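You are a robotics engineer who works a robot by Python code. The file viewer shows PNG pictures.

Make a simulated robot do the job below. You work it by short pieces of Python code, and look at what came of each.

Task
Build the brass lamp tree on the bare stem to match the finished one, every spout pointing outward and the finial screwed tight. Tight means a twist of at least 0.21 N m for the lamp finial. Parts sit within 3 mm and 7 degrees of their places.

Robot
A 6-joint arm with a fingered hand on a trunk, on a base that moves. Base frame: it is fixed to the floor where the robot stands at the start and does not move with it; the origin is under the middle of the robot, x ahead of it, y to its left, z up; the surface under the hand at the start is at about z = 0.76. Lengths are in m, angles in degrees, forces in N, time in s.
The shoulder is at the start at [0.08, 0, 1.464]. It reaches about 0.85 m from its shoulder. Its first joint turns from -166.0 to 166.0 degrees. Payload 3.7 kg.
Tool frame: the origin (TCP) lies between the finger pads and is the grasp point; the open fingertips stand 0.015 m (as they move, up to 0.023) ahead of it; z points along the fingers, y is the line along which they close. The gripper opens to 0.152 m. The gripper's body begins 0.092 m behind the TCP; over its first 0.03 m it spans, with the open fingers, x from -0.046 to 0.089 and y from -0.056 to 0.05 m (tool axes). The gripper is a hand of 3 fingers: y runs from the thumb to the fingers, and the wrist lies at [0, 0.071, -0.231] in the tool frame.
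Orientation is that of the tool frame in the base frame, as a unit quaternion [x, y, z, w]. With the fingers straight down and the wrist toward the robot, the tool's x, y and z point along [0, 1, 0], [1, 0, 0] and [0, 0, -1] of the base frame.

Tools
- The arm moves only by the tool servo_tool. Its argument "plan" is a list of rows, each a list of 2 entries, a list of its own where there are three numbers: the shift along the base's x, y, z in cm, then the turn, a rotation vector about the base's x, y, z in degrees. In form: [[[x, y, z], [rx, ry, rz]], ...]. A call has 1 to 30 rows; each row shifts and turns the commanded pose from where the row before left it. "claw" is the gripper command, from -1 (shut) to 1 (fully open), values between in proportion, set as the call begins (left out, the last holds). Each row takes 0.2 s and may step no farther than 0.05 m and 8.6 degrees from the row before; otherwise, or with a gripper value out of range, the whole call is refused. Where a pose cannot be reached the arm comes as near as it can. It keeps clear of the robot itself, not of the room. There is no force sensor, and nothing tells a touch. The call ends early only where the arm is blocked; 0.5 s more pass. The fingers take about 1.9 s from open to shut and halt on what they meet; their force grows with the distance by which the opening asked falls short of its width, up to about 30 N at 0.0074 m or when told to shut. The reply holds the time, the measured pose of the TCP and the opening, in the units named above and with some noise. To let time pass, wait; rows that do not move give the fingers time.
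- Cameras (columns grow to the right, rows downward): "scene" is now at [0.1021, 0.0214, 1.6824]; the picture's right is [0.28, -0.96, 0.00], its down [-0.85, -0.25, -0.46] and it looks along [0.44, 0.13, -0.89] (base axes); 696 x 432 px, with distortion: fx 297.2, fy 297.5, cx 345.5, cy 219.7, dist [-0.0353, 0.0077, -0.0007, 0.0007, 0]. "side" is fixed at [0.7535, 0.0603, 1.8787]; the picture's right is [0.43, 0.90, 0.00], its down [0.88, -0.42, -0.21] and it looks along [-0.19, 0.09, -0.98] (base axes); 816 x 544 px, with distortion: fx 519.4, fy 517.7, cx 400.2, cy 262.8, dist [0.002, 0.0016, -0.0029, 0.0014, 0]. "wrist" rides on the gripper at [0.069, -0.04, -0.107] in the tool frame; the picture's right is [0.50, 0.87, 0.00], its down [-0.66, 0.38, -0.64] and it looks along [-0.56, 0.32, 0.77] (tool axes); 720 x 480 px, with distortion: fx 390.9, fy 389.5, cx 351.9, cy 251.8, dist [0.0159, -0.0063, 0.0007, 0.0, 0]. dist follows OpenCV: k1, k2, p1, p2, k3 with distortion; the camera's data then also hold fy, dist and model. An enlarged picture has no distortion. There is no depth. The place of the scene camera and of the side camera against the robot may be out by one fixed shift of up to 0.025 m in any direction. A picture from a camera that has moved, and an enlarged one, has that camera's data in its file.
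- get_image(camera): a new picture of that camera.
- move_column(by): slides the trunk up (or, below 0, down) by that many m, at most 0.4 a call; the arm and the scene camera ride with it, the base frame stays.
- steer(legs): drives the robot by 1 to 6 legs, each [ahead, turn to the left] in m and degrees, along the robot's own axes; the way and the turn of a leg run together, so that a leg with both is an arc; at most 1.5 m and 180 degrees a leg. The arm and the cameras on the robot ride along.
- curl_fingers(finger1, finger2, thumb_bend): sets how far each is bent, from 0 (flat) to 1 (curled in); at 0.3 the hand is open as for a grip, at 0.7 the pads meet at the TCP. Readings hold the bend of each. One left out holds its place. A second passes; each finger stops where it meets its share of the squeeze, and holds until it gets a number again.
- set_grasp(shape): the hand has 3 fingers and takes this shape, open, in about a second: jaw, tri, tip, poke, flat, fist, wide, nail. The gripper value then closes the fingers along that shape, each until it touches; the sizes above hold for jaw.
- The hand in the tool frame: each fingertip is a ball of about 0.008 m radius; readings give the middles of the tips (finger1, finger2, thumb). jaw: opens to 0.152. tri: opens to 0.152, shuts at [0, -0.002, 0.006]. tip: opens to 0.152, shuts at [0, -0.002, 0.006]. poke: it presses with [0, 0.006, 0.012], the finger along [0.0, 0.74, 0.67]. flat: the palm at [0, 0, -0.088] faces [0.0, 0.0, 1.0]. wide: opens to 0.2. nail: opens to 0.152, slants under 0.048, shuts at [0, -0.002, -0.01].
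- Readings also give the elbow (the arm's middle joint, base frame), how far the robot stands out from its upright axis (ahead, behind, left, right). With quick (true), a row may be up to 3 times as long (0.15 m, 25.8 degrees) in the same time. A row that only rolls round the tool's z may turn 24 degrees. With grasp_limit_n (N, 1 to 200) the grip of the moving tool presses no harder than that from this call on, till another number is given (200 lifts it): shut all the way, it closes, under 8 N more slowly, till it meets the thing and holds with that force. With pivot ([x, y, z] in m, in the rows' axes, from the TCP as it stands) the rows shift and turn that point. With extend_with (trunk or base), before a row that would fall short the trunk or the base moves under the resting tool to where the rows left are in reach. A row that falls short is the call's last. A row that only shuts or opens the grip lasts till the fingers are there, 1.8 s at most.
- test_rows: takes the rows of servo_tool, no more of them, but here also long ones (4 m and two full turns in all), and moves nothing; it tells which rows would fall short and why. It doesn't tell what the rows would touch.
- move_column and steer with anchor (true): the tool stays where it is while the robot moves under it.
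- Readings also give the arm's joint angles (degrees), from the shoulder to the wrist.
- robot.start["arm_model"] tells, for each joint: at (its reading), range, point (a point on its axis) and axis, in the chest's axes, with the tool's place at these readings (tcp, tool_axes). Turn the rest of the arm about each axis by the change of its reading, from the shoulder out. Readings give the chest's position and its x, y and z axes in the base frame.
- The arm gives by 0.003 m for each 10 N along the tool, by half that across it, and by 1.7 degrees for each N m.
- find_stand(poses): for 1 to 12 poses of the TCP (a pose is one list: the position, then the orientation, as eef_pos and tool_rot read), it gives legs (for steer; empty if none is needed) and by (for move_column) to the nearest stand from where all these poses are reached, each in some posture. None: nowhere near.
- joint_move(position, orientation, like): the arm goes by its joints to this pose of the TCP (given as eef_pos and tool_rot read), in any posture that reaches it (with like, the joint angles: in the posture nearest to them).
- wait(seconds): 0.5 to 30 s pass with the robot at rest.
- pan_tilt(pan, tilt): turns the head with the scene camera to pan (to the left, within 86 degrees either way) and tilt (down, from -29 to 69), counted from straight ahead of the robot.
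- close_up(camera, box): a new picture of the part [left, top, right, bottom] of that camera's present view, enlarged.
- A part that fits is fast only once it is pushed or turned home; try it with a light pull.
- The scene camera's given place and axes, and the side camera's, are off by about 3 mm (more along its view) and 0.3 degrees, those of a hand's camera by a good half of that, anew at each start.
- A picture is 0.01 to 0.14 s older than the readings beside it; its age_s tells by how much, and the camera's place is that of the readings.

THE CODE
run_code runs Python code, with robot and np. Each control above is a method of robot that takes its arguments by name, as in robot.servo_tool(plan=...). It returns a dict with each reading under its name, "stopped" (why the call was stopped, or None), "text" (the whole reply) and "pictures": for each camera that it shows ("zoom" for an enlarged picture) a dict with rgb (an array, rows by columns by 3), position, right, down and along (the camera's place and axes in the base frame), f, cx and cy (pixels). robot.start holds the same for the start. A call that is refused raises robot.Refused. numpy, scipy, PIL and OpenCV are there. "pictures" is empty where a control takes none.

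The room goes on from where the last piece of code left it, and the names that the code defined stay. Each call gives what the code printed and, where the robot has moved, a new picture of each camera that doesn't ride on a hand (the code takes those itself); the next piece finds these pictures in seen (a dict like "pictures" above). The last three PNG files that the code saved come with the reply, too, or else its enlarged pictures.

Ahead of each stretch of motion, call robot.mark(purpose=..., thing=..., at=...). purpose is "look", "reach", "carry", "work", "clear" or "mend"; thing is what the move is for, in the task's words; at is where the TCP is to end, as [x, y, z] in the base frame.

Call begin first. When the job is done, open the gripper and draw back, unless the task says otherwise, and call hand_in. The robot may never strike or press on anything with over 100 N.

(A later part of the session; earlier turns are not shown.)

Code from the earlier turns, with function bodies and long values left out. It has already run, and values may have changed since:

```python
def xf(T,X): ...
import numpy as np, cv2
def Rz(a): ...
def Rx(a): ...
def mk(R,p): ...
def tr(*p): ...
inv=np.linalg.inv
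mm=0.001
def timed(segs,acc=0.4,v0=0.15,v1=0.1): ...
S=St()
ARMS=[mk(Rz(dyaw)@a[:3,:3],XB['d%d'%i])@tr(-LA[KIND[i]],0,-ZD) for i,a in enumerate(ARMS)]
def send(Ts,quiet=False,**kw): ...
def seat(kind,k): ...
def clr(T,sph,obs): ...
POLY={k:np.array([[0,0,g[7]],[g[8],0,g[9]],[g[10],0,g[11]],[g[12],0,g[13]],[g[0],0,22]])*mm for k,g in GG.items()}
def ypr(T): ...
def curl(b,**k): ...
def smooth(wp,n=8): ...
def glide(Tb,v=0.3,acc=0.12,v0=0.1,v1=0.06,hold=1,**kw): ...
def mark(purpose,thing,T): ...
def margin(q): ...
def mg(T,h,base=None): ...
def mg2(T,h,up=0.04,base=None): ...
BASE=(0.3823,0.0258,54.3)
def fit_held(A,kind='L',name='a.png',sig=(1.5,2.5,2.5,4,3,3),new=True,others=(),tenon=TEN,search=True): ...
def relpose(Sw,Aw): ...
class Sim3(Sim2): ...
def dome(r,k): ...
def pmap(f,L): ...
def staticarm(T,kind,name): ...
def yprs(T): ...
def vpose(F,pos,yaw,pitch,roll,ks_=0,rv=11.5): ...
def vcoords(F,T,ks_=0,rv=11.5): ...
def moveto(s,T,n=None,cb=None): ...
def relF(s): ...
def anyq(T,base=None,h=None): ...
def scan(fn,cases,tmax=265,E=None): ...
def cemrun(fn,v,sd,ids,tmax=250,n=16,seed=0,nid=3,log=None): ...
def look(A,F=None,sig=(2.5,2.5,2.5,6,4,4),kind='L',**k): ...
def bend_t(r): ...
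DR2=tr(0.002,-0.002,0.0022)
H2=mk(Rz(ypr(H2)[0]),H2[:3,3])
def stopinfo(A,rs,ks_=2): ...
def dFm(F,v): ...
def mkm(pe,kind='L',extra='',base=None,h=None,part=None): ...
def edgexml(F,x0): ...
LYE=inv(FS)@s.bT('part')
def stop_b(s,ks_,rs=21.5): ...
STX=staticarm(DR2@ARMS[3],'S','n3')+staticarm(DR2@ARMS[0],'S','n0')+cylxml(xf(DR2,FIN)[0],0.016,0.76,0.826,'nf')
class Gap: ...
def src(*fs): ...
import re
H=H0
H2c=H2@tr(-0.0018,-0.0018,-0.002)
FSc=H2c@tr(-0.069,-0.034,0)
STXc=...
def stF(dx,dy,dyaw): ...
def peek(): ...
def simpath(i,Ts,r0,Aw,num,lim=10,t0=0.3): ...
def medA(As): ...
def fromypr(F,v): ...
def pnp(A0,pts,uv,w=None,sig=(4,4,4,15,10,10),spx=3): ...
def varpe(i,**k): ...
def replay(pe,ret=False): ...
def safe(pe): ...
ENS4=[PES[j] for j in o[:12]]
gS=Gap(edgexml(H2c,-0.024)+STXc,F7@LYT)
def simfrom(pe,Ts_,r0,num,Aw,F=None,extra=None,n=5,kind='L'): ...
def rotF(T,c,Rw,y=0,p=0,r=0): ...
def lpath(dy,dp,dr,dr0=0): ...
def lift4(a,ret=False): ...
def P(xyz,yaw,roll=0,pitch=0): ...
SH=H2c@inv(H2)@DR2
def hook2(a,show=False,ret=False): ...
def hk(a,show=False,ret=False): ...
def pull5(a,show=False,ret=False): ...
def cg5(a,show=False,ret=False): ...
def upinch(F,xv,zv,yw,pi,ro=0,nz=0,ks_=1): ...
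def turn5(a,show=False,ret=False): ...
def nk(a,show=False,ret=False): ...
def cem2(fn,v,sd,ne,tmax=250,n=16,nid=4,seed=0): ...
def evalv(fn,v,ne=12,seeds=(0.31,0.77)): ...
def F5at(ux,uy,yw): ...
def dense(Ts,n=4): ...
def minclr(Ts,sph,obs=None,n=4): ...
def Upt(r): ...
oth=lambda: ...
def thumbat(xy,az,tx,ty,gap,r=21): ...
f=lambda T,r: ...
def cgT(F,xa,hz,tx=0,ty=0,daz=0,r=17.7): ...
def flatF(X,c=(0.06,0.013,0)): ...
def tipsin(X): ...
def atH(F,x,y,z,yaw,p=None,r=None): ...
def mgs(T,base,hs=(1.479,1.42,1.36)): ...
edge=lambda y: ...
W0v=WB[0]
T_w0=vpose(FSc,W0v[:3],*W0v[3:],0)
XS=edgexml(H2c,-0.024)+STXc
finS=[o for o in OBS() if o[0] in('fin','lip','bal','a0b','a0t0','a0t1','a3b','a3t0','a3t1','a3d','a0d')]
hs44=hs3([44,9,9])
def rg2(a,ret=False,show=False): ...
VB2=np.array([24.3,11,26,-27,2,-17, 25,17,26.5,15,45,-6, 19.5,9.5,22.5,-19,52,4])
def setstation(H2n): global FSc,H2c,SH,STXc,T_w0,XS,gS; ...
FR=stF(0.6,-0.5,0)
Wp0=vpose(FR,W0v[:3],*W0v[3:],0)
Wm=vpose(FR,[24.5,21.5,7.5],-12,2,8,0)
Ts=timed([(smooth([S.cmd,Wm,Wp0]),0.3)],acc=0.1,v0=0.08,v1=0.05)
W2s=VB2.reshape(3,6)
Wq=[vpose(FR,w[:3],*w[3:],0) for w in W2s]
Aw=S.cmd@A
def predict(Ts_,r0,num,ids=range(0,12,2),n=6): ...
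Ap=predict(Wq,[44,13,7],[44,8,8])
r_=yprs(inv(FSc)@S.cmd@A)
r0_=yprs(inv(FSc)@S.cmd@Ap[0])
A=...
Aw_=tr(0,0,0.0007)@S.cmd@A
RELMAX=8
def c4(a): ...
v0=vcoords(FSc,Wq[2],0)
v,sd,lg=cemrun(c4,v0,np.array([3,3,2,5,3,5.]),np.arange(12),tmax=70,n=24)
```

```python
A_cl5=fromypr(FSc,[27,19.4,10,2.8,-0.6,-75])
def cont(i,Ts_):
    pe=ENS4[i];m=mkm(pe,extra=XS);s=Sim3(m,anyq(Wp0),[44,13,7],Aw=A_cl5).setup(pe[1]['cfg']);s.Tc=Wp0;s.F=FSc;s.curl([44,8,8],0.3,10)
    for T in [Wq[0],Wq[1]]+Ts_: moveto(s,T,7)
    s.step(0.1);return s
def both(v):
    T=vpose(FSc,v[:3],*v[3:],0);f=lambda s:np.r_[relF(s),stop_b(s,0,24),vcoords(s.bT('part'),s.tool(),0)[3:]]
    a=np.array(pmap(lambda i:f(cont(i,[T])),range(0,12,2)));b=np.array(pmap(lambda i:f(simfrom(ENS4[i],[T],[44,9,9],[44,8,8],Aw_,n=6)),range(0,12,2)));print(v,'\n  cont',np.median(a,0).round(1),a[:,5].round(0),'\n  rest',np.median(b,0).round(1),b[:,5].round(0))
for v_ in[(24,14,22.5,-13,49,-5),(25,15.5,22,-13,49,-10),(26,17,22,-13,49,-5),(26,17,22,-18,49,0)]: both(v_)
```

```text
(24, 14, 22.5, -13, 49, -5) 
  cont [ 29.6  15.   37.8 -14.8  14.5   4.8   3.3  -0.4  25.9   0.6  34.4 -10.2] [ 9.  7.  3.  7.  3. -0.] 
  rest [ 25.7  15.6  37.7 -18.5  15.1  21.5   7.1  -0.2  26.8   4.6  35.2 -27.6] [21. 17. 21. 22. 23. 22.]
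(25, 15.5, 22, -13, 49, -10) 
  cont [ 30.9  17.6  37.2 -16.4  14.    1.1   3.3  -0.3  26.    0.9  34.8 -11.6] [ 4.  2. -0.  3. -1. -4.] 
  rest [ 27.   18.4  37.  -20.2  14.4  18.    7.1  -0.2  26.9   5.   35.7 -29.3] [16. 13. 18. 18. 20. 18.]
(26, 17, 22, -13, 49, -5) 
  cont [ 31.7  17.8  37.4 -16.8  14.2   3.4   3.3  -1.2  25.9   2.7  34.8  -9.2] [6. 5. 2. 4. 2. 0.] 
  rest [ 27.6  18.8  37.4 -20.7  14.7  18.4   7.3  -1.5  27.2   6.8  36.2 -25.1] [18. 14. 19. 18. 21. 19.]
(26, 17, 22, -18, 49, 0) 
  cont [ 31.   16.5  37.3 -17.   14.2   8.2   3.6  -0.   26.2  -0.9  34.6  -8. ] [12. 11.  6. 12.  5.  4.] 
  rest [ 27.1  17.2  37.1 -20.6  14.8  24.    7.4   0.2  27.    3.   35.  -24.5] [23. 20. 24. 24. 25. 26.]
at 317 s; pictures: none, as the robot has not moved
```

```python
def bestlook(cands,F=None,kind='L',sig=(2,2,2,6,3,4),**k):
    """fit from several starts on one pair of pictures; keep the one with most inliers"""
    import io,contextlib;res=[]
    for j,A0 in enumerate(cands):
        b=io.StringIO()
        with contextlib.redirect_stdout(b): A1=fit_held(A0,kind,sig=sig,name=None,new=(j==0),**k)
        n=[tuple(map(int,x)) for x in re.findall(r'(\d+)/(\d+) med',b.getvalue())];res.append((sum(a for a,_ in n)-0.7*sum(t-a for a,t in n),A1,n))
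    res.sort(key=lambda a:-a[0]);print([(round(s_),n) for s_,_,n in res]);S.ok=sum(a for a,_ in res[0][2])/max(1,sum(t for _,t in res[0][2]))
    return look(res[0][1],F,kind=kind,search=False,**k)
T=vpose(FSc,[26,17.5,22],-13,49,-10,0);print(clr(T,hs44,finS),mg(T,H))
Ac=cont(0,[T]).A();Ar=simfrom(ENS4[0],[T],[44,9,9],[44,8,8],Aw_,n=6).A();Am=medA([Ac,Ar])
glide(T,v=0.35,acc=0.1,v0=0.08,v1=0.06,hold=2);print(S.tips.round(4).tolist())
r_=yprs(inv(FSc)@T@Ac);A=bestlook([Am,Ac,Ar,inv(T)@fromypr(FSc,r_+[0,0,0,7,0,-22])],FSc);stopinfo(A,(26,23,20),0);print(vcoords(S.cmd@A,S.cmd,0))
```

```text
(np.float64(18.7), 'a3t0') 39
t=319.5 stop: None pos [0.7674, 0.0273, 0.8168] q [90.8, -7.3, 74.2, 52.8, -74.8, 1.1] h 1.4604 w 0.0343 bend [0.51, 0.69, 0.7] r [43.7, 7.1, 9.3] z [6.1, 8.3, 7.0]
   meas-cmd mm [ 0.2  0.3 -1.5] deg [-0.08  0.21  0.13]
[[0.0381, 0.0215, 0.0061], [-0.0062, 0.0035, 0.0083], [0.0001, -0.0093, 0.007]]
[(180, [(124, 147), (117, 181)]), (180, [(124, 147), (117, 181)]), (32, [(41, 82), (48, 88)]), (-6, [(42, 111), (59, 143)])]
  fit ['123/147 med 0.37', '95/133 med 0.36']
tube (y,z) at x=-15,0,15: [-7.41, -8.8] [1.59, -3.71] [10.58, 1.38] hump x 4.1 tenon end [ 5.94 -0.95 49.45]
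in F [ 26.7  21.9  37.4 -14.4  14.4 -16.2] tip [-13.3  19.7   4.3] sd [0.  0.1 0.1 0.1 0.1 0.1]
stop dome in arm frame [(26, [4.5, -1.4, 27.4]), (23, [6.9, -1.3, 25.6]), (20, [9.4, -1.1, 23.9])] V tips [[30.3, 6.1, 10.2], [31.6, -8.1, 9.2]] stop tip [-7.6 -2.8 38.1]
[33.  -0.1  8.1 -1.1 34.7  6.2]
at 320 s; pictures: scene, side, a.png
```

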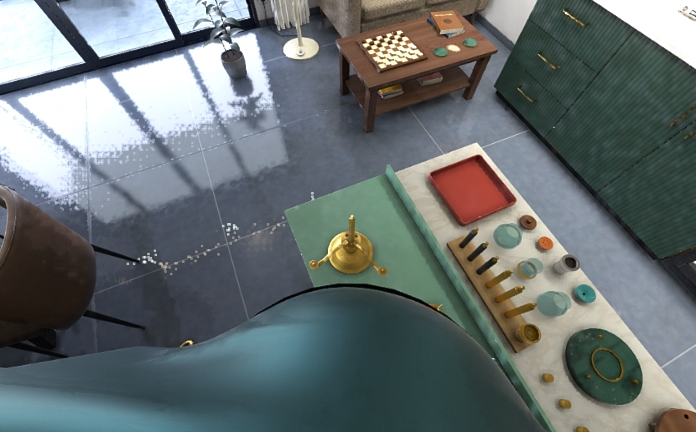

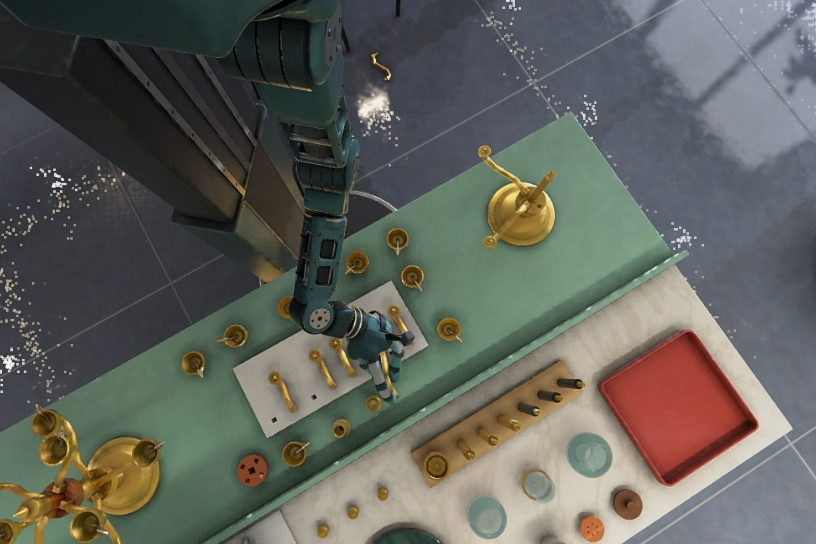

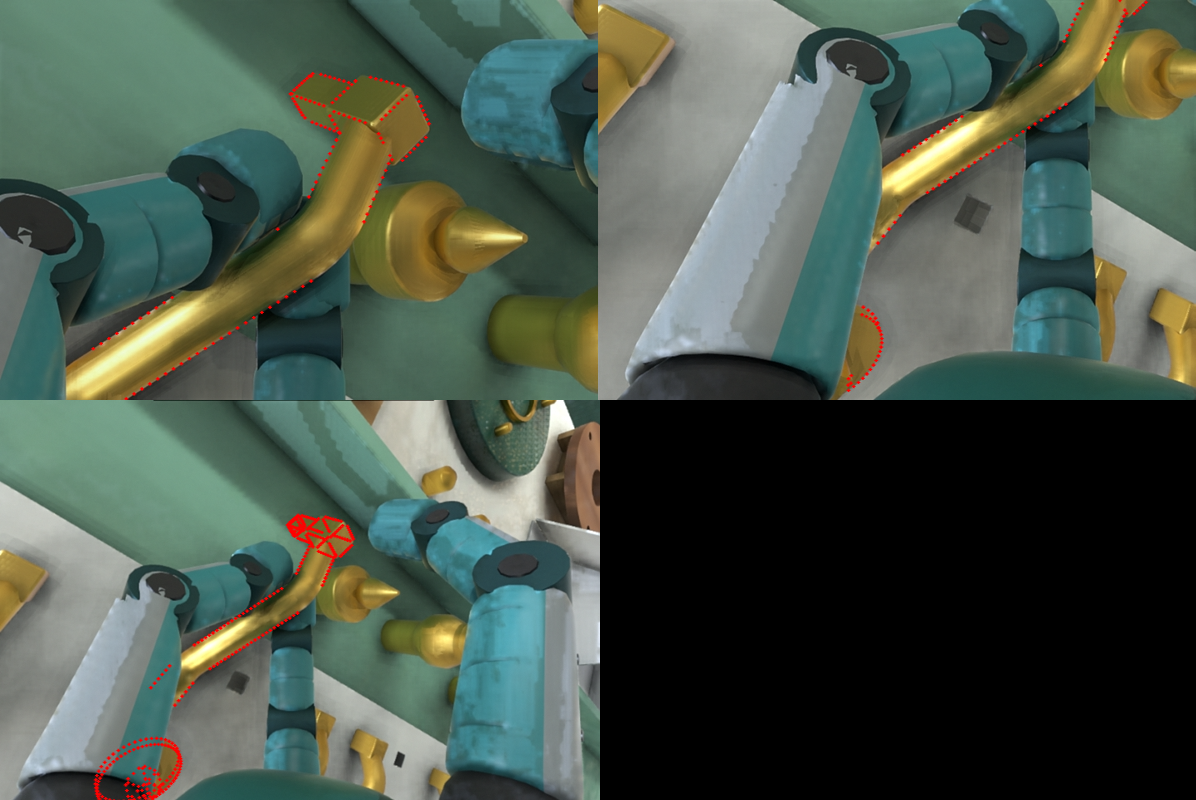

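```python
import time
import re
A=look(A,FSc,search=False)
stopinfo(A,[30,26,23,21],ks_=0)
print(vcoords(FSc,S.cmd),vcoords(S.cmd@A,S.cmd))
print(yprs(inv(FSc)@S.cmd@A))
```

```text
fit ['126/147 med 0.38', '94/133 med 0.36']
tube (y,z) at x=-15,0,15: [-7.42, -8.81] [1.58, -3.71] [10.58, 1.39] hump x 4.1 tenon end [ 5.95 -0.95 49.46]
in F [ 26.7  22.   37.5 -14.4  14.4 -16.3] tip [-13.4  19.7   4.3] sd [0.  0.1 0.1 0.1 0.1 0.1]
stop dome in arm frame [(30, [1.2, -1.6, 29.7]), (26, [4.5, -1.4, 27.4]), (23, [7.0, -1.3, 25.6]), (21, [8.6, -1.2, 24.5])] V tips [[30.4, 6.1, 10.2], [31.6, -8.1, 9.2]] stop tip [-7.5 -2.8 38.1]
[ 26.   17.5  22.  -13.   49.  -10. ] [33.  -0.1  8.1 -1.1 34.7  6.2]
[ 26.7  22.   37.5 -14.4  14.4 -16.3]
at 320 s; pictures: a.png
```

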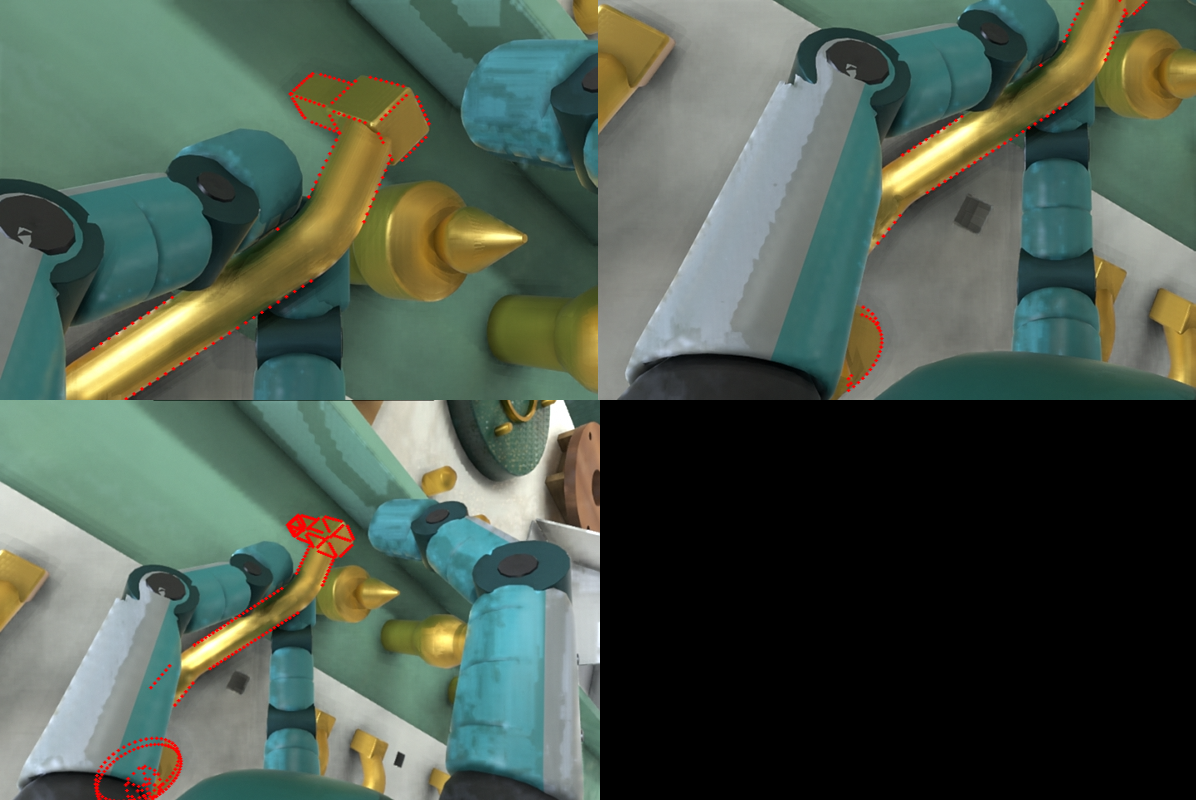

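```python
Aw=S.cmd@A;Aw_=tr(0,0,0.0007)@Aw;hp=xf(Aw,POLY['L'][1])[0];Rw=Rz(ypr(Aw)[0])
def ev(T,ids=range(0,12,2)):
    f=lambda s:np.r_[relF(s),stop_b(s,0,26),vcoords(s.bT('part'),s.tool(),0)]
    b=np.array(pmap(lambda i:f(simfrom(ENS4[i],[T],[44,9,9],[44,8,8],Aw_,n=6)),ids));return b
for dr,dp,dz in((0,0,0),(8,0,0),(14,0,0),(14,3,0),(14,0,-1.5),(18,3,0),(10,4,-1)):
    T=tr(0,0,dz*mm)@rotF(S.cmd,hp,Rw,p=dp,r=dr);b=ev(T)
    print((dr,dp,dz),vcoords(FSc,T).tolist(),np.median(b,0).round(1).tolist(),b[:,5].round(0),mg(T,H),round(min(gS(T,[44,9,9],('n0','n3','nf')).values()),1))
```

```text
(0, 0, 0) [26.0, 17.5, 22.0, -13.0, 49.0, -10.0] [26.5, 21.5, 37.2, -14.7, 14.3, -12.4, 7.4, -0.7, 28.2, 33.2, -0.6, 8.2, -0.8, 34.7, 2.3] [-11. -11. -14. -14. -14. -10.] 39 18.7
(8, 0, 0) [26.5, 19.6, 21.5, -13.0, 48.8, -2.0] [26.6, 21.9, 36.8, -16.1, 13.8, -6.2, 7.3, -2.7, 28.3, 33.0, -0.6, 8.4, 2.5, 34.6, 3.4] [-5. -5. -8. -7. -8. -4.] 46 20.5
(14, 0, 0) [27.0, 21.3, 21.4, -13.0, 48.7, 4.0] [26.9, 22.1, 36.6, -16.4, 13.5, -0.3, 7.3, -3.9, 28.6, 32.8, -0.8, 8.5, 4.2, 34.9, 3.1] [ 1.  1. -2. -2. -2.  2.] 51 21.0
(14, 3, 0) [26.1, 21.5, 21.4, -13.2, 51.7, 4.1] [26.4, 22.1, 36.3, -16.4, 13.3, 0.7, 8.0, -3.5, 30.2, 32.4, -1.0, 8.6, 4.0, 38.2, 2.2] [ 2.  2. -2. -0. -2.  3.] 53 19.5
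(14, 0, -1.5) [27.0, 21.3, 19.9, -13.0, 48.7, 4.0] [26.6, 22.2, 35.0, -16.5, 12.2, -0.6, 7.6, -3.6, 29.2, 32.7, -0.6, 8.6, 4.2, 36.2, 3.8] [ 2.  2. -2. -1. -2. -0.] 51 20.0
(18, 3, 0) [26.4, 22.5, 21.4, -13.4, 51.6, 8.1] [26.5, 22.2, 36.2, -16.0, 13.2, 4.3, 8.0, -3.9, 30.3, 32.2, -1.0, 8.8, 4.4, 38.3, 2.6] [6. 6. 1. 3. 2. 7.] 53 18.1
(10, 4, -1) [25.6, 20.4, 20.5, -13.0, 52.8, 0.1] [25.9, 22.0, 35.3, -16.6, 12.6, -3.4, 8.5, -3.0, 31.0, 32.3, -0.8, 8.7, 3.6, 39.8, 2.7] [-1. -1. -4. -4. -4. -3.] 51 19.4
at 320 s; pictures: none, as the robot has not moved
```

```python
for dy,dr,dp,dz in((-4,14,2,0),(-6,14,2,0),(-8,14,2,0),(-6,17,2,0),(-8,17,3,0)):
    T=tr(0,0,dz*mm)@rotF(S.cmd,hp,Rw,y=dy,p=dp,r=dr);b=ev(T)
    print((dy,dr,dp,dz),vcoords(FSc,T).tolist(),np.median(b,0).round(1).tolist(),b[:,5].round(0),b[:,7].round(1),mg(T,H),round(min(gS(T,[44,9,9],('n0','n3','nf')).values()),1))
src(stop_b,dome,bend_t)
```

```text
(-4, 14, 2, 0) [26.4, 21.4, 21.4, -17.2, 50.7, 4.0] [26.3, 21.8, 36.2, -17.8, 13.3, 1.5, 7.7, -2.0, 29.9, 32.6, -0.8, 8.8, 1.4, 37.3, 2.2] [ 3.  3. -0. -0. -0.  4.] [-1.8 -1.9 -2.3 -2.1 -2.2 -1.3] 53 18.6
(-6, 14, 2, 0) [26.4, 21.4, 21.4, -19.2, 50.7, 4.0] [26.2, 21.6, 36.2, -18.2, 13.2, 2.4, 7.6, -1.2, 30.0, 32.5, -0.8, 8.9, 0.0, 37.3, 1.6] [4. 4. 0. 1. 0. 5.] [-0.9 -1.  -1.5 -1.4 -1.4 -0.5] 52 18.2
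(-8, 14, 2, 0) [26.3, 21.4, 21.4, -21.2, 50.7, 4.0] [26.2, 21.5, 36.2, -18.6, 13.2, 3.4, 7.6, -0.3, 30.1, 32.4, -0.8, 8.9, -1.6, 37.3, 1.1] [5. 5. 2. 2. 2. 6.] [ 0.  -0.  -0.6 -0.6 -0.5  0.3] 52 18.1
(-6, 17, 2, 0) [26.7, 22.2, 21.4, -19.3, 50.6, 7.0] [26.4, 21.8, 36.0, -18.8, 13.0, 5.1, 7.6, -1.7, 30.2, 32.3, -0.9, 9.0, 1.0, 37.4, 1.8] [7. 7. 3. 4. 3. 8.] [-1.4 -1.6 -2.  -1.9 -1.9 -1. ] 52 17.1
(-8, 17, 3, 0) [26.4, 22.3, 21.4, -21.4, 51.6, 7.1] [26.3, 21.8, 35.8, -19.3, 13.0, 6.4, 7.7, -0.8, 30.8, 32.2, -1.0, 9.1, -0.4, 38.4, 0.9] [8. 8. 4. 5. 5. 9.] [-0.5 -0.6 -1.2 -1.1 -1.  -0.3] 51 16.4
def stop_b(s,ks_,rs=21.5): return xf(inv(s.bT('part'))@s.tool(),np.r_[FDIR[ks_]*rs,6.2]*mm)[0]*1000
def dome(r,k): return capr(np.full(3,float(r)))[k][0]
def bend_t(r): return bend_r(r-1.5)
at 320 s; pictures: none, as the robot has not moved
```

```python
T=rotF(S.cmd,hp,Rw,y=-7,p=2.5,r=14);print(clr(T,hs44,finS),mg(T,H))
Ap=medA([simfrom(pe,[T],[44,9,9],[44,8,8],Aw_,n=6).A() for pe in ENS4[:4]])
mark('mend','long arm',T)
glide(T,v=0.35,acc=0.1,v0=0.08,v1=0.06,hold=2);print(S.tips.round(4).tolist())
A=bestlook([Ap,A],FSc);stopinfo(A,(30,28,26,23),0);print(vcoords(S.cmd@A,S.cmd,0),S.ok)
```

```text
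(np.float64(19.6), 'a0b') 52
t=322.0 stop: None pos [0.7667, 0.0268, 0.8169] q [75.5, -13.5, 82.5, 41.8, -53.2, 17.1] h 1.4604 w 0.0343 bend [0.51, 0.69, 0.7] r [43.7, 7.5, 9.3] z [6.1, 8.1, 7.0]
   meas-cmd mm [-0.6  1.  -0.9] deg [-0.22  0.31  0.02]
[[0.0381, 0.0215, 0.0061], [-0.0065, 0.0037, 0.0081], [0.0001, -0.0093, 0.007]]
[(200, [(140, 153), (116, 183)]), (200, [(140, 153), (116, 183)])]
  fit ['137/153 med 0.48', '105/148 med 0.41']
tube (y,z) at x=-15,0,15: [-8.01, -9.46] [1.46, -3.58] [10.92, 2.3] hump x 4.3 tenon end [ 11.54 -11.16  47.31]
in F [ 26.2  22.1  37.4 -14.7  15.1 -14.6] tip [-14.   21.4   4.3] sd [0.  0.1 0.1 0.2 0.1 0.1]
stop dome in arm frame [(30, [1.7, -1.9, 30.4]), (28, [3.3, -1.6, 29.2]), (26, [5.0, -1.3, 28.0]), (23, [7.4, -0.8, 26.3])] V tips [[31.0, 9.2, 12.4], [31.2, -4.7, 7.8]] stop tip [-6.8 -4.6 38.5]
[33.1  3.3  8.5 -4.5 37.2 19.9] 0.7619047619047619
at 322 s; pictures: scene, side, a.png
```

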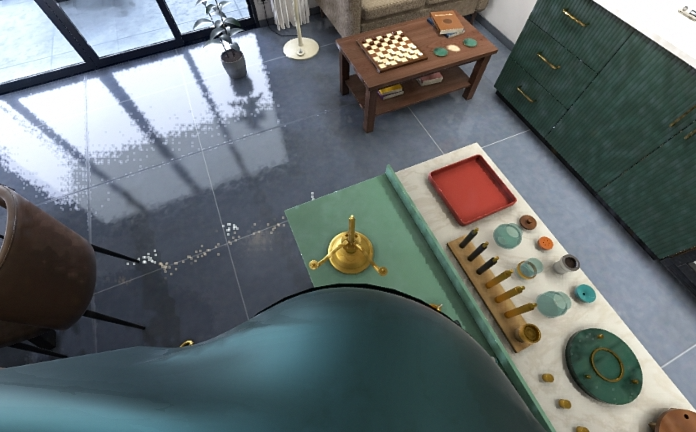

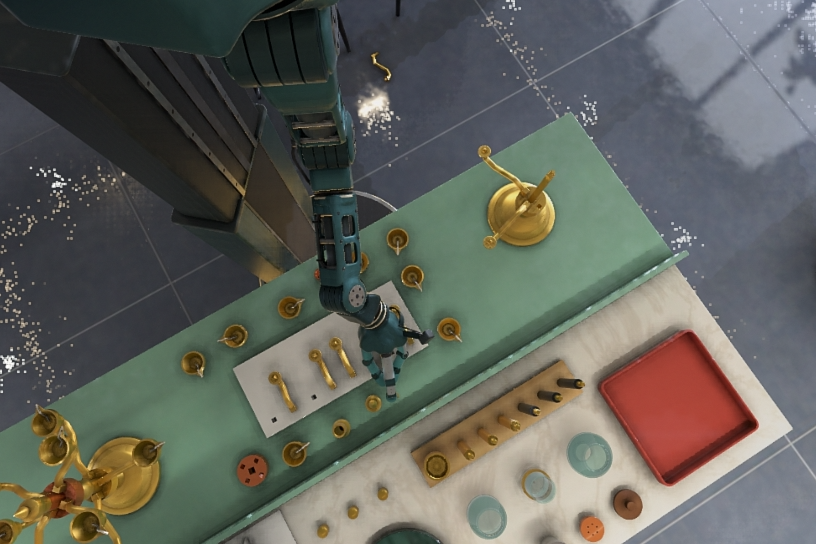

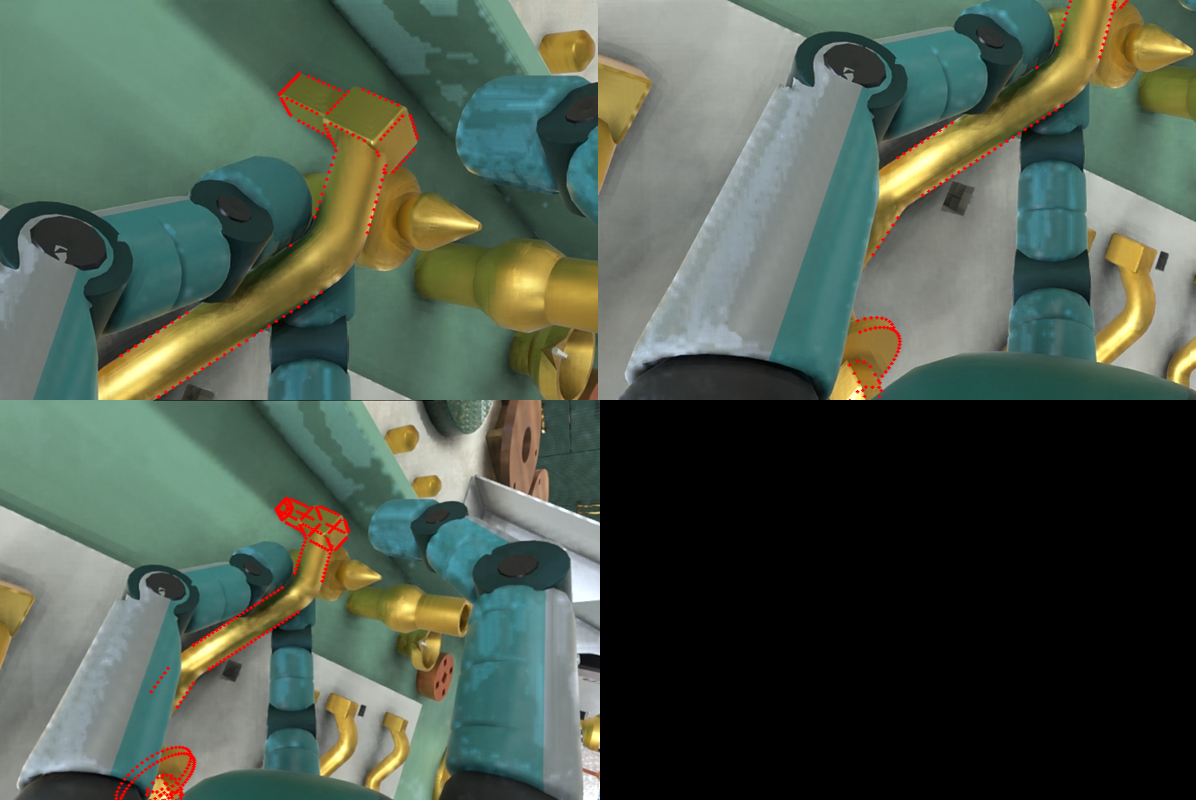

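```python
Aw=S.cmd@A;Aw_=tr(0,0,0.0007)@Aw;hp=xf(Aw,POLY['L'][1])[0];Rw=Rz(ypr(Aw)[0])
def lift5(a,ret=False):
    pe,c,nz=a;rs=c[0];Ts_=lpath(*c[1:]);s=simfrom(pe,[],[44,9,9],[44,8,8],Aw_);s.curl([rs+nz,8,8],0.8,10);r1=relF(s)
    for T in Ts_+[tr(0,0,0.02)@Ts_[-1]]: moveto(s,T,4)
    s.step(0.2);r=relF(s);A1=s.A();b=xf(inv(A1),s.tips()[0]*mm)[0]*1000
    if ret: return s
    for v in([0.02,0,0],[0,0.02,0],[-0.02,-0.02,0]): moveto(s,tr(*v)@s.Tc,2)
    s.step(0.2);d1=np.abs(relpose(A1,s.A())[3:]).max();s.m.geom_friction[:,0]=0.25;s.step(0.4)
    for v in([0.02,0,0],[0,0.02,0],[-0.02,-0.02,0]): moveto(s,tr(*v)@s.Tc,2)
    s.step(0.2);d2=np.abs(relpose(A1,s.A())[3:]).max();return np.r_[r[2]>60,d1<2,d2<8,d2<25,r[3:],b,vcoords(np.eye(4),inv(A1),0)[3:],d2]
print([simfrom(pe,[],[44,9,9],[44,8,8],Aw_).r0.round(0).tolist() for pe in ENS4[:6]])
scan(lift5,[(26,0,19,10),(26,0,19,14),(26,0,19,5),(24,0,17,10),(27,0,20,10)],E=ENS4,tmax=150)
for ro in(10,15,20):
  for p_ in(30,34): print(ro,p_,mgs(seat('L',1)@vpose(np.eye(4),[31,3,9],-4,p_,ro,0),BASE,(1.46,1.44,1.42,1.40,1.38)))
```

```text
[[26.0, 22.0, 38.0, -15.0, 15.0, -11.0], [26.0, 22.0, 38.0, -15.0, 15.0, -11.0], [26.0, 22.0, 38.0, -15.0, 15.0, -11.0], [26.0, 22.0, 37.0, -15.0, 14.0, -13.0], [26.0, 22.0, 37.0, -15.0, 14.0, -13.0], [26.0, 22.0, 37.0, -15.0, 14.0, -13.0]]
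(26, 0, 19, 10) ok [12, 12, 12, 12] med [-11.1, -2.1, -6.3, 7.7, -0.9, 28.3, -4.7, 34.7, 21.4, 5.2]
(26, 0, 19, 14) ok [12, 12, 12, 12] med [-10.0, -2.2, -3.1, 7.6, -0.9, 28.3, -4.7, 34.6, 21.9, 5.1]
(26, 0, 19, 5) ok [12, 12, 12, 12] med [-12.5, -2.0, -10.4, 7.7, -0.9, 28.3, -4.8, 34.7, 20.6, 5.2]
(24, 0, 17, 10) ok [12, 12, 10, 12] med [-11.1, -1.2, -1.4, 8.6, -0.1, 28.6, -5.1, 36.0, 16.3, 1.6]
(27, 0, 20, 10) ok [12, 12, 11, 12] med [-11.0, -1.5, -7.1, 6.6, -1.0, 27.8, -4.4, 33.4, 22.2, 4.6]
10 30 (16, 1.42)
10 34 (15, 1.4)
15 30 (14, 1.42)
15 34 (12, 1.4)
20 30 (11, 1.4)
20 34 (10, 1.38)
at 322 s; pictures: none, as the robot has not moved
```

```python
curl([bend_t(25.5),0.70,0.70])
A=look(A,FSc,sig=(1,1,1,2,2,2),search=False);stopinfo(A,(25.5,),0);print(vcoords(S.cmd@A,S.cmd,0))
```

```text
t=323.3 stop: None pos [0.7666, 0.0268, 0.8169] q [75.5, -13.5, 82.5, 41.7, -53.2, 17.1] h 1.4604 w 0.0183 bend [0.6, 0.71, 0.7] r [27.6, 7.8, 9.5] z [7.4, 5.1, 6.1]
[[0.0237, 0.0141, 0.0074], [-0.0066, 0.0042, 0.0051], [-0.0002, -0.0095, 0.0061]]
  fit ['64/136 med 0.48', '58/131 med 0.48']
tube (y,z) at x=-15,0,15: [-9.32, -10.66] [-0.24, -4.38] [8.83, 1.9] hump x 6.3 tenon end [10.29 -9.93 48.36]
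in F [ 24.7  21.   38.3 -15.1  13.4 -10.5] tip [-13.9  23.2   3.4] sd [0.1 0.2 0.2 0.3 0.2 0.2]
stop dome in arm frame [(25.5, [6.9, 0.4, 28.1])] V tips [[33.7, 9.7, 13.8], [33.0, -4.4, 8.2]] stop tip [ 7.1  0.5 29. ]
[33.9  3.8  7.9 -4.1 38.5 15.6]
at 324 s; pictures: scene, side, a.png
```

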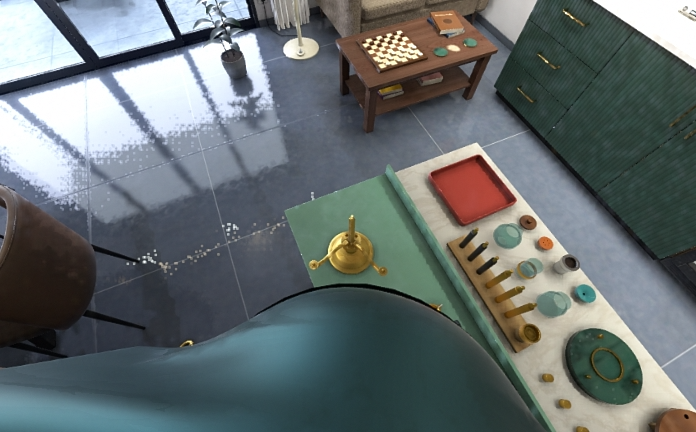

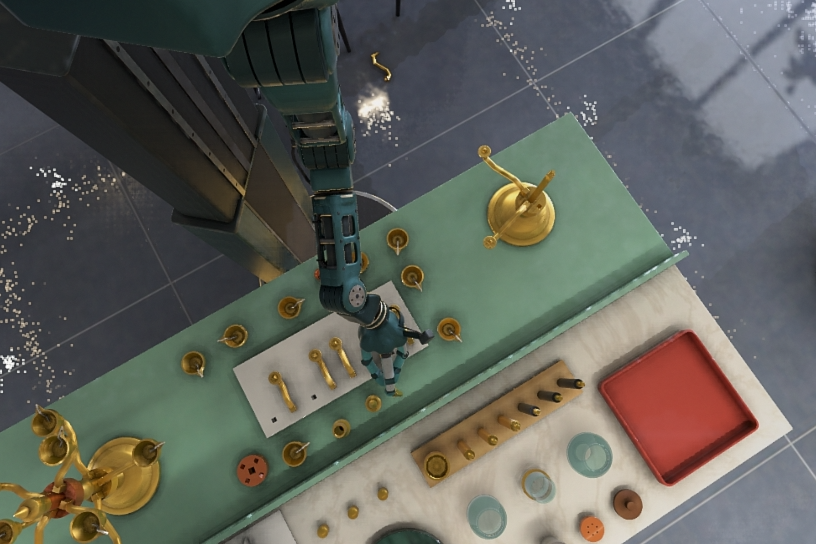

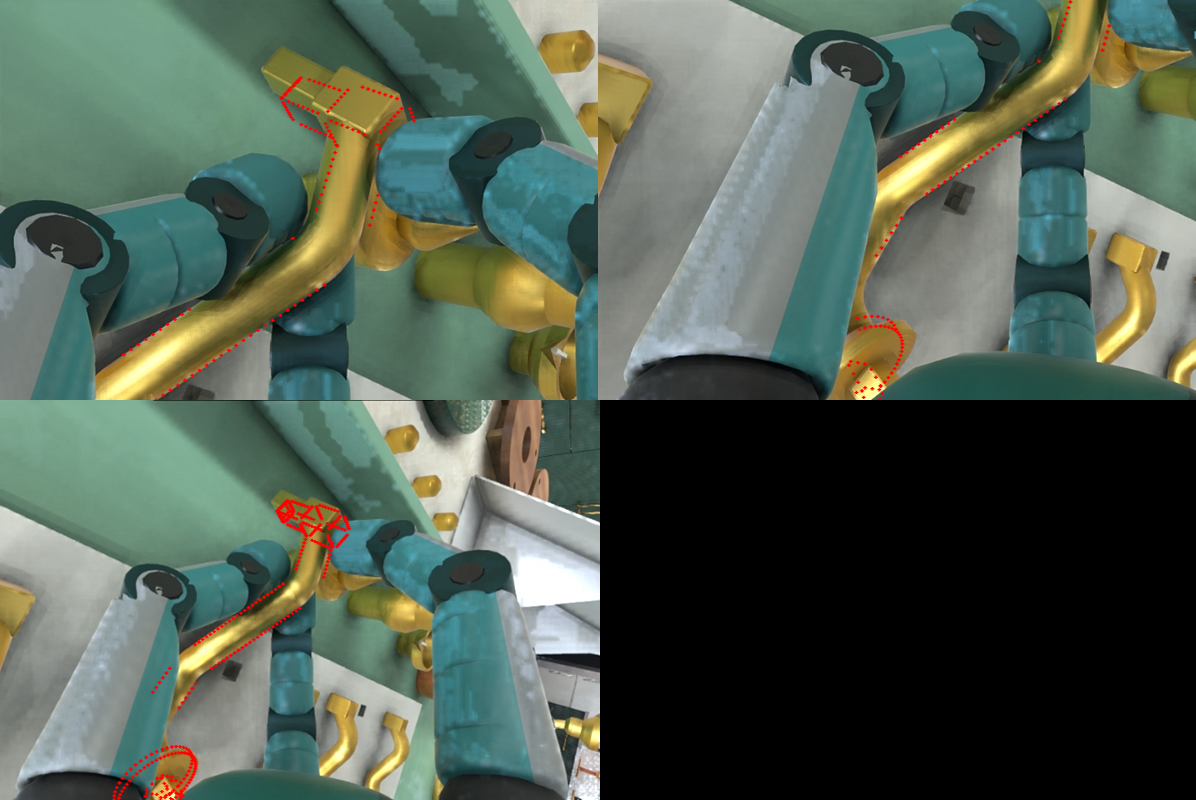

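```python
r_=np.array([26.2,22.1,37.4,-14.7,15.1,-14.6])
cands=[inv(S.cmd)@fromypr(FSc,r_+d) for d in([0,0,0,0,0,-12],[0,0,0,3,0,-20],[0,0,0,0,0,12],[0,0,0,5,0,-10],[0,0,0,-5,0,-10],[0,0,-2,0,-2,-15])]
A=bestlook(cands,FSc);stopinfo(A,(25.5,),0);print(vcoords(S.cmd@A,S.cmd,0),S.ok)
```

```text
[(185, [(136, 144), (108, 184)]), (185, [(136, 144), (108, 184)]), (185, [(136, 144), (108, 184)]), (185, [(136, 144), (108, 184)]), (185, [(136, 144), (108, 184)]), (185, [(136, 144), (108, 184)])]
  fit ['136/144 med 0.50', '107/181 med 0.62']
tube (y,z) at x=-15,0,15: [-8.75, -9.71] [0.13, -3.79] [9.02, 2.14] hump x 4.9 tenon end [ 16.54 -19.04  43.81]
in F [ 25.8  20.9  37.2 -10.2  15.5 -22.2] tip [-14.9  11.6   6.2] sd [0.  0.1 0.1 0.2 0.1 0.2]
stop dome in arm frame [(25.5, [5.6, 0.9, 28.7])] V tips [[33.4, 10.7, 16.9], [31.7, -1.7, 8.3]] stop tip [ 5.8  0.8 29.6]
[33.3  6.3  9.8 -9.7 39.5 28.5] 0.7439024390243902
at 324 s; pictures: a.png
```

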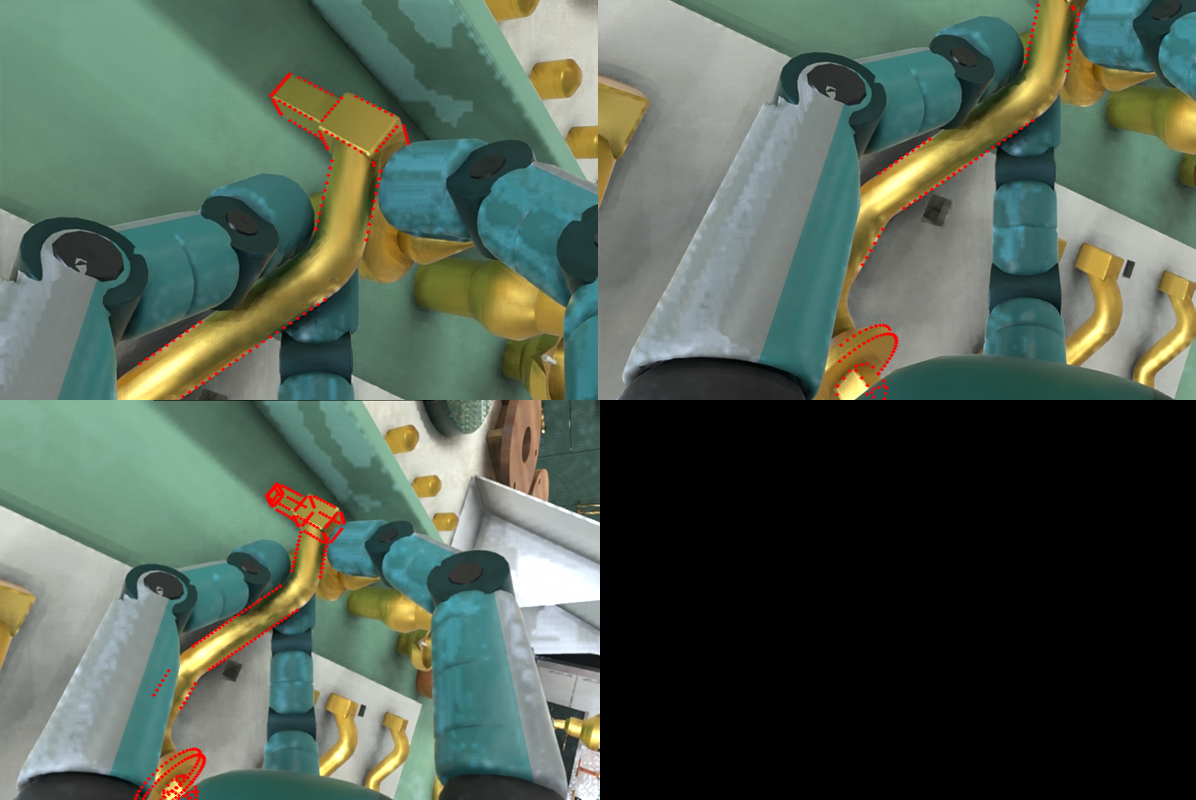

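```python
Aw=S.cmd@A;Aw_=tr(0,0,0.0007)@Aw;hp=xf(Aw,POLY['L'][1])[0];Rw=Rz(ypr(Aw)[0])
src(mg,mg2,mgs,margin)
print(robot.start['arm_model'] if 0 else [j['range'] for j in robot.start['arm_model']['joints']] if 'joints' in robot.start['arm_model'] else robot.start['arm_model'])
for k in(1,0):
  for yw,p_,ro in((-9,38,28),(-7,36,22),(-4,34,15),(0,34,5)):
    T=seat('L',k)@vpose(np.eye(4),[32,ro*0.22,9.5],yw,p_,ro,0)
    print(k,(yw,p_,ro),mgs(T,BASE,(1.479,1.46,1.44,1.42,1.40,1.38,1.35,1.3)),[mgs(T,b,(1.479,1.46,1.44,1.42,1.40,1.38,1.35,1.3)) for b in((0.364,0.1,54),(0.35,0.2,54),(0.25,0.1,54),(0.3,0.3,30))])
```

```text
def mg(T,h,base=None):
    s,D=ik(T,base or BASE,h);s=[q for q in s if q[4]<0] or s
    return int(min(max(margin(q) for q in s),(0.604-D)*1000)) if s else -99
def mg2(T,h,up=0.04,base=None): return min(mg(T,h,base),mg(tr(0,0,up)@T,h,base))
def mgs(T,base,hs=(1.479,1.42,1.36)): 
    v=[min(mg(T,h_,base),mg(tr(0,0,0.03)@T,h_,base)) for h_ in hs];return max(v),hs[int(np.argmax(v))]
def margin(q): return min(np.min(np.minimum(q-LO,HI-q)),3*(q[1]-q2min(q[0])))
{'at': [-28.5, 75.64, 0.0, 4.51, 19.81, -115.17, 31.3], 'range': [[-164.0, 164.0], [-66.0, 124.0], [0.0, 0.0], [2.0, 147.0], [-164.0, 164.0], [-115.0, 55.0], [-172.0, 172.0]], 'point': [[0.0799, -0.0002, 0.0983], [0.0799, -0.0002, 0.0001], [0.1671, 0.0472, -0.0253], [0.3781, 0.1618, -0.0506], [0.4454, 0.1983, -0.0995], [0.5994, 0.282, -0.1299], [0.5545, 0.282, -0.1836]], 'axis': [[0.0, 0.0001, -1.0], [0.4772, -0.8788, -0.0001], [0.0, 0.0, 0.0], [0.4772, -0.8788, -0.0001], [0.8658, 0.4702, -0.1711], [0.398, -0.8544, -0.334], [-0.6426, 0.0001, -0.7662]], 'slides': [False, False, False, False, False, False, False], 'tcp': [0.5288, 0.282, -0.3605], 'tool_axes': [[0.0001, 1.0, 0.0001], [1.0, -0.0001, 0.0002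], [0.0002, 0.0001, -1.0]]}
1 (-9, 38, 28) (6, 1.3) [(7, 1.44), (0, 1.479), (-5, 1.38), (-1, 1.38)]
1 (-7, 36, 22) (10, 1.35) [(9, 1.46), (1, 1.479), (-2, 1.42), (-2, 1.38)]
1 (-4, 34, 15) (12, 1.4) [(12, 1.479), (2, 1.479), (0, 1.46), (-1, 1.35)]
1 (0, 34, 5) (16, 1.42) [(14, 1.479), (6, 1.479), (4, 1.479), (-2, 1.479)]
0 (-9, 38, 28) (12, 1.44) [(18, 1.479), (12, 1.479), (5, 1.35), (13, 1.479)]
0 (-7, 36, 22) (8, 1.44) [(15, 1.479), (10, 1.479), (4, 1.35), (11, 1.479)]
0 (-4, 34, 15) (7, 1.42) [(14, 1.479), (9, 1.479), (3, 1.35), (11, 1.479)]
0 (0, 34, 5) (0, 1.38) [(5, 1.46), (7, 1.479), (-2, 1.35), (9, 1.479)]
at 324 s; pictures: none, as the robot has not moved
```

```python
def lift4(a,ret=False):
    pe,c,nz=a;Ts_=lpath(*c);s=simfrom(pe,Ts_+[tr(0,0,0.02)@Ts_[-1]],[27.6+nz,9,9],[27.0+nz,8,8],dFm(FSc,[0,nz*0.5,0])@Aw_,n=4);s.step(0.2);r=relF(s);A1=s.A();b=xf(inv(A1),s.tips()[0]*mm)[0]*1000
    if ret: return s
    for v in([0.02,0,0],[0,0.02,0],[-0.02,-0.02,0]): moveto(s,tr(*v)@s.Tc,2)
    s.step(0.2);d1=np.abs(relpose(A1,s.A())[3:]).max();s.m.geom_friction[:,0]=0.25;s.step(0.4)
    for v in([0.02,0,0],[0,0.02,0],[-0.02,-0.02,0]): moveto(s,tr(*v)@s.Tc,2)
    s.step(0.2);d2=np.abs(relpose(A1,s.A())[3:]).max();return np.r_[r[2]>60,d1<2,d2<8,d2<25,r[3:],b,vcoords(np.eye(4),inv(A1),0)[3:],d2]
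print([simfrom(pe,[],[27.6,9,9],[27,8,8],Aw_).r0.round(0).tolist() for pe in ENS4[:5]])
scan(lift4,[(0,20,10),(-2,22,18),(-4,20,14,6),(0,24,22),(-3,22,12,8)],E=ENS4,tmax=200)
```

```text
[[26.0, 22.0, 37.0, -11.0, 15.0, -22.0], [26.0, 22.0, 37.0, -11.0, 15.0, -22.0], [26.0, 22.0, 37.0, -11.0, 15.0, -22.0], [26.0, 22.0, 37.0, -11.0, 15.0, -22.0], [26.0, 22.0, 37.0, -11.0, 14.0, -22.0]]
(0, 20, 10) ok [12, 12, 6, 7] med [-6.3, 0.6, -16.1, 6.2, 0.3, 27.4, -9.6, 34.5, 32.6, 8.0]
(-2, 22, 18) ok [12, 12, 11, 11] med [-3.9, -0.8, -9.0, 6.2, 0.9, 27.4, -10.9, 34.0, 33.5, 4.3]
(-4, 20, 14, 6) ok [12, 12, 12, 12] med [-7.4, 1.0, -6.1, 6.0, -0.3, 27.3, -8.7, 34.0, 33.3, 3.1]
(0, 24, 22) ok [12, 12, 12, 12] med [-2.2, -4.1, -8.8, 6.2, -0.2, 27.4, -9.7, 34.7, 35.8, 3.4]
(-3, 22, 12, 8) ok [12, 12, 11, 12] med [-8.1, -1.6, -6.7, 6.0, -1.3, 27.3, -7.2, 34.0, 33.5, 6.3]
at 324 s; pictures: none, as the robot has not moved
```

```python
c=(-1,20,10,0);Ts_=lpath(*c);path=smooth([S.cmd]+Ts_)
print([round(min(gS(T,[27.6,9,9],('n0','n3','nf')).values()),1) for T in path[::4]],[mg(T,H) for T in path[::6]])
ss=[lift4((pe,c,0),ret=True) for pe in ENS4[:6]];print([relF(s).round(0).tolist() for s in ss])
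Ap=medA([s.A() for s in ss])
mark('carry','long arm',seat('L',0)@inv(Ap))
Ts=timed([(path,0.3)],acc=0.08,v0=0.06,v1=0.05);send(Ts+[Ts[-1]]*2);print(S.tips.round(4).tolist())
A=bestlook([Ap,A,Ap@mk(Rx(10),[0,0.003,0]),Ap@mk(Rx(20),[0,0.006,0])],FSc);stopinfo(A,(27,),0);print(vcoords(S.cmd@A,S.cmd,0),S.ok)
```

```text
[17.9, 18.8, 20.9, 21.3, 22.5, 24.5, 27.5] [52, 53, 50, 43, 38]
[[26.0, 21.0, 77.0, -7.0, 0.0, -14.0], [26.0, 21.0, 77.0, -7.0, 0.0, -13.0], [26.0, 21.0, 77.0, -7.0, 0.0, -13.0], [26.0, 21.0, 77.0, -6.0, 1.0, -15.0], [27.0, 21.0, 77.0, -6.0, 1.0, -16.0], [26.0, 21.0, 77.0, -6.0, 2.0, -15.0]]
t=326.5 stop: None pos [0.7648, 0.0255, 0.8383] q [64.2, -7.4, 92.6, 17.4, -76.6, 48.1] h 1.4604 w 0.0166 bend [0.61, 0.7, 0.7] r [25.2, 8.5, 10.2] z [5.9, 6.6, 8.5]
   meas-cmd mm [-0.7  0.5 -0.7] deg [0.24 0.03 0.02]
[[0.0215, 0.0131, 0.0059], [-0.0072, 0.0045, 0.0066], [-0.0001, -0.0102, 0.0085]]
[(182, [(116, 131), (83, 92)]), (182, [(116, 130), (82, 91)]), (182, [(116, 130), (82, 91)]), (182, [(116, 130), (82, 91)])]
  fit ['115/130 med 0.41', '69/78 med 0.31']
tube (y,z) at x=-15,0,15: [-9.29, -4.21] [-0.84, -1.7] [7.61, 0.81] hump x 3.4 tenon end [ 17.93 -11.12  47.35]
in F [27.1 20.2 55.2 -7.3  4.6 -1.8] tip [-4.9 22.9 14.3] sd [0.  0.1 0.1 0.2 0.1 0.1]
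stop dome in arm frame [(27, [2.2, 2.9, 27.3])] V tips [[33.1, 10.7, 16.6], [31.4, -3.8, 9.1]] stop tip [ 6.5  2.8 27.8]
[34.1  4.  11.7 -7.4 28.1 19.3] 0.8923766816143498
at 327 s; pictures: scene, side, a.png
```

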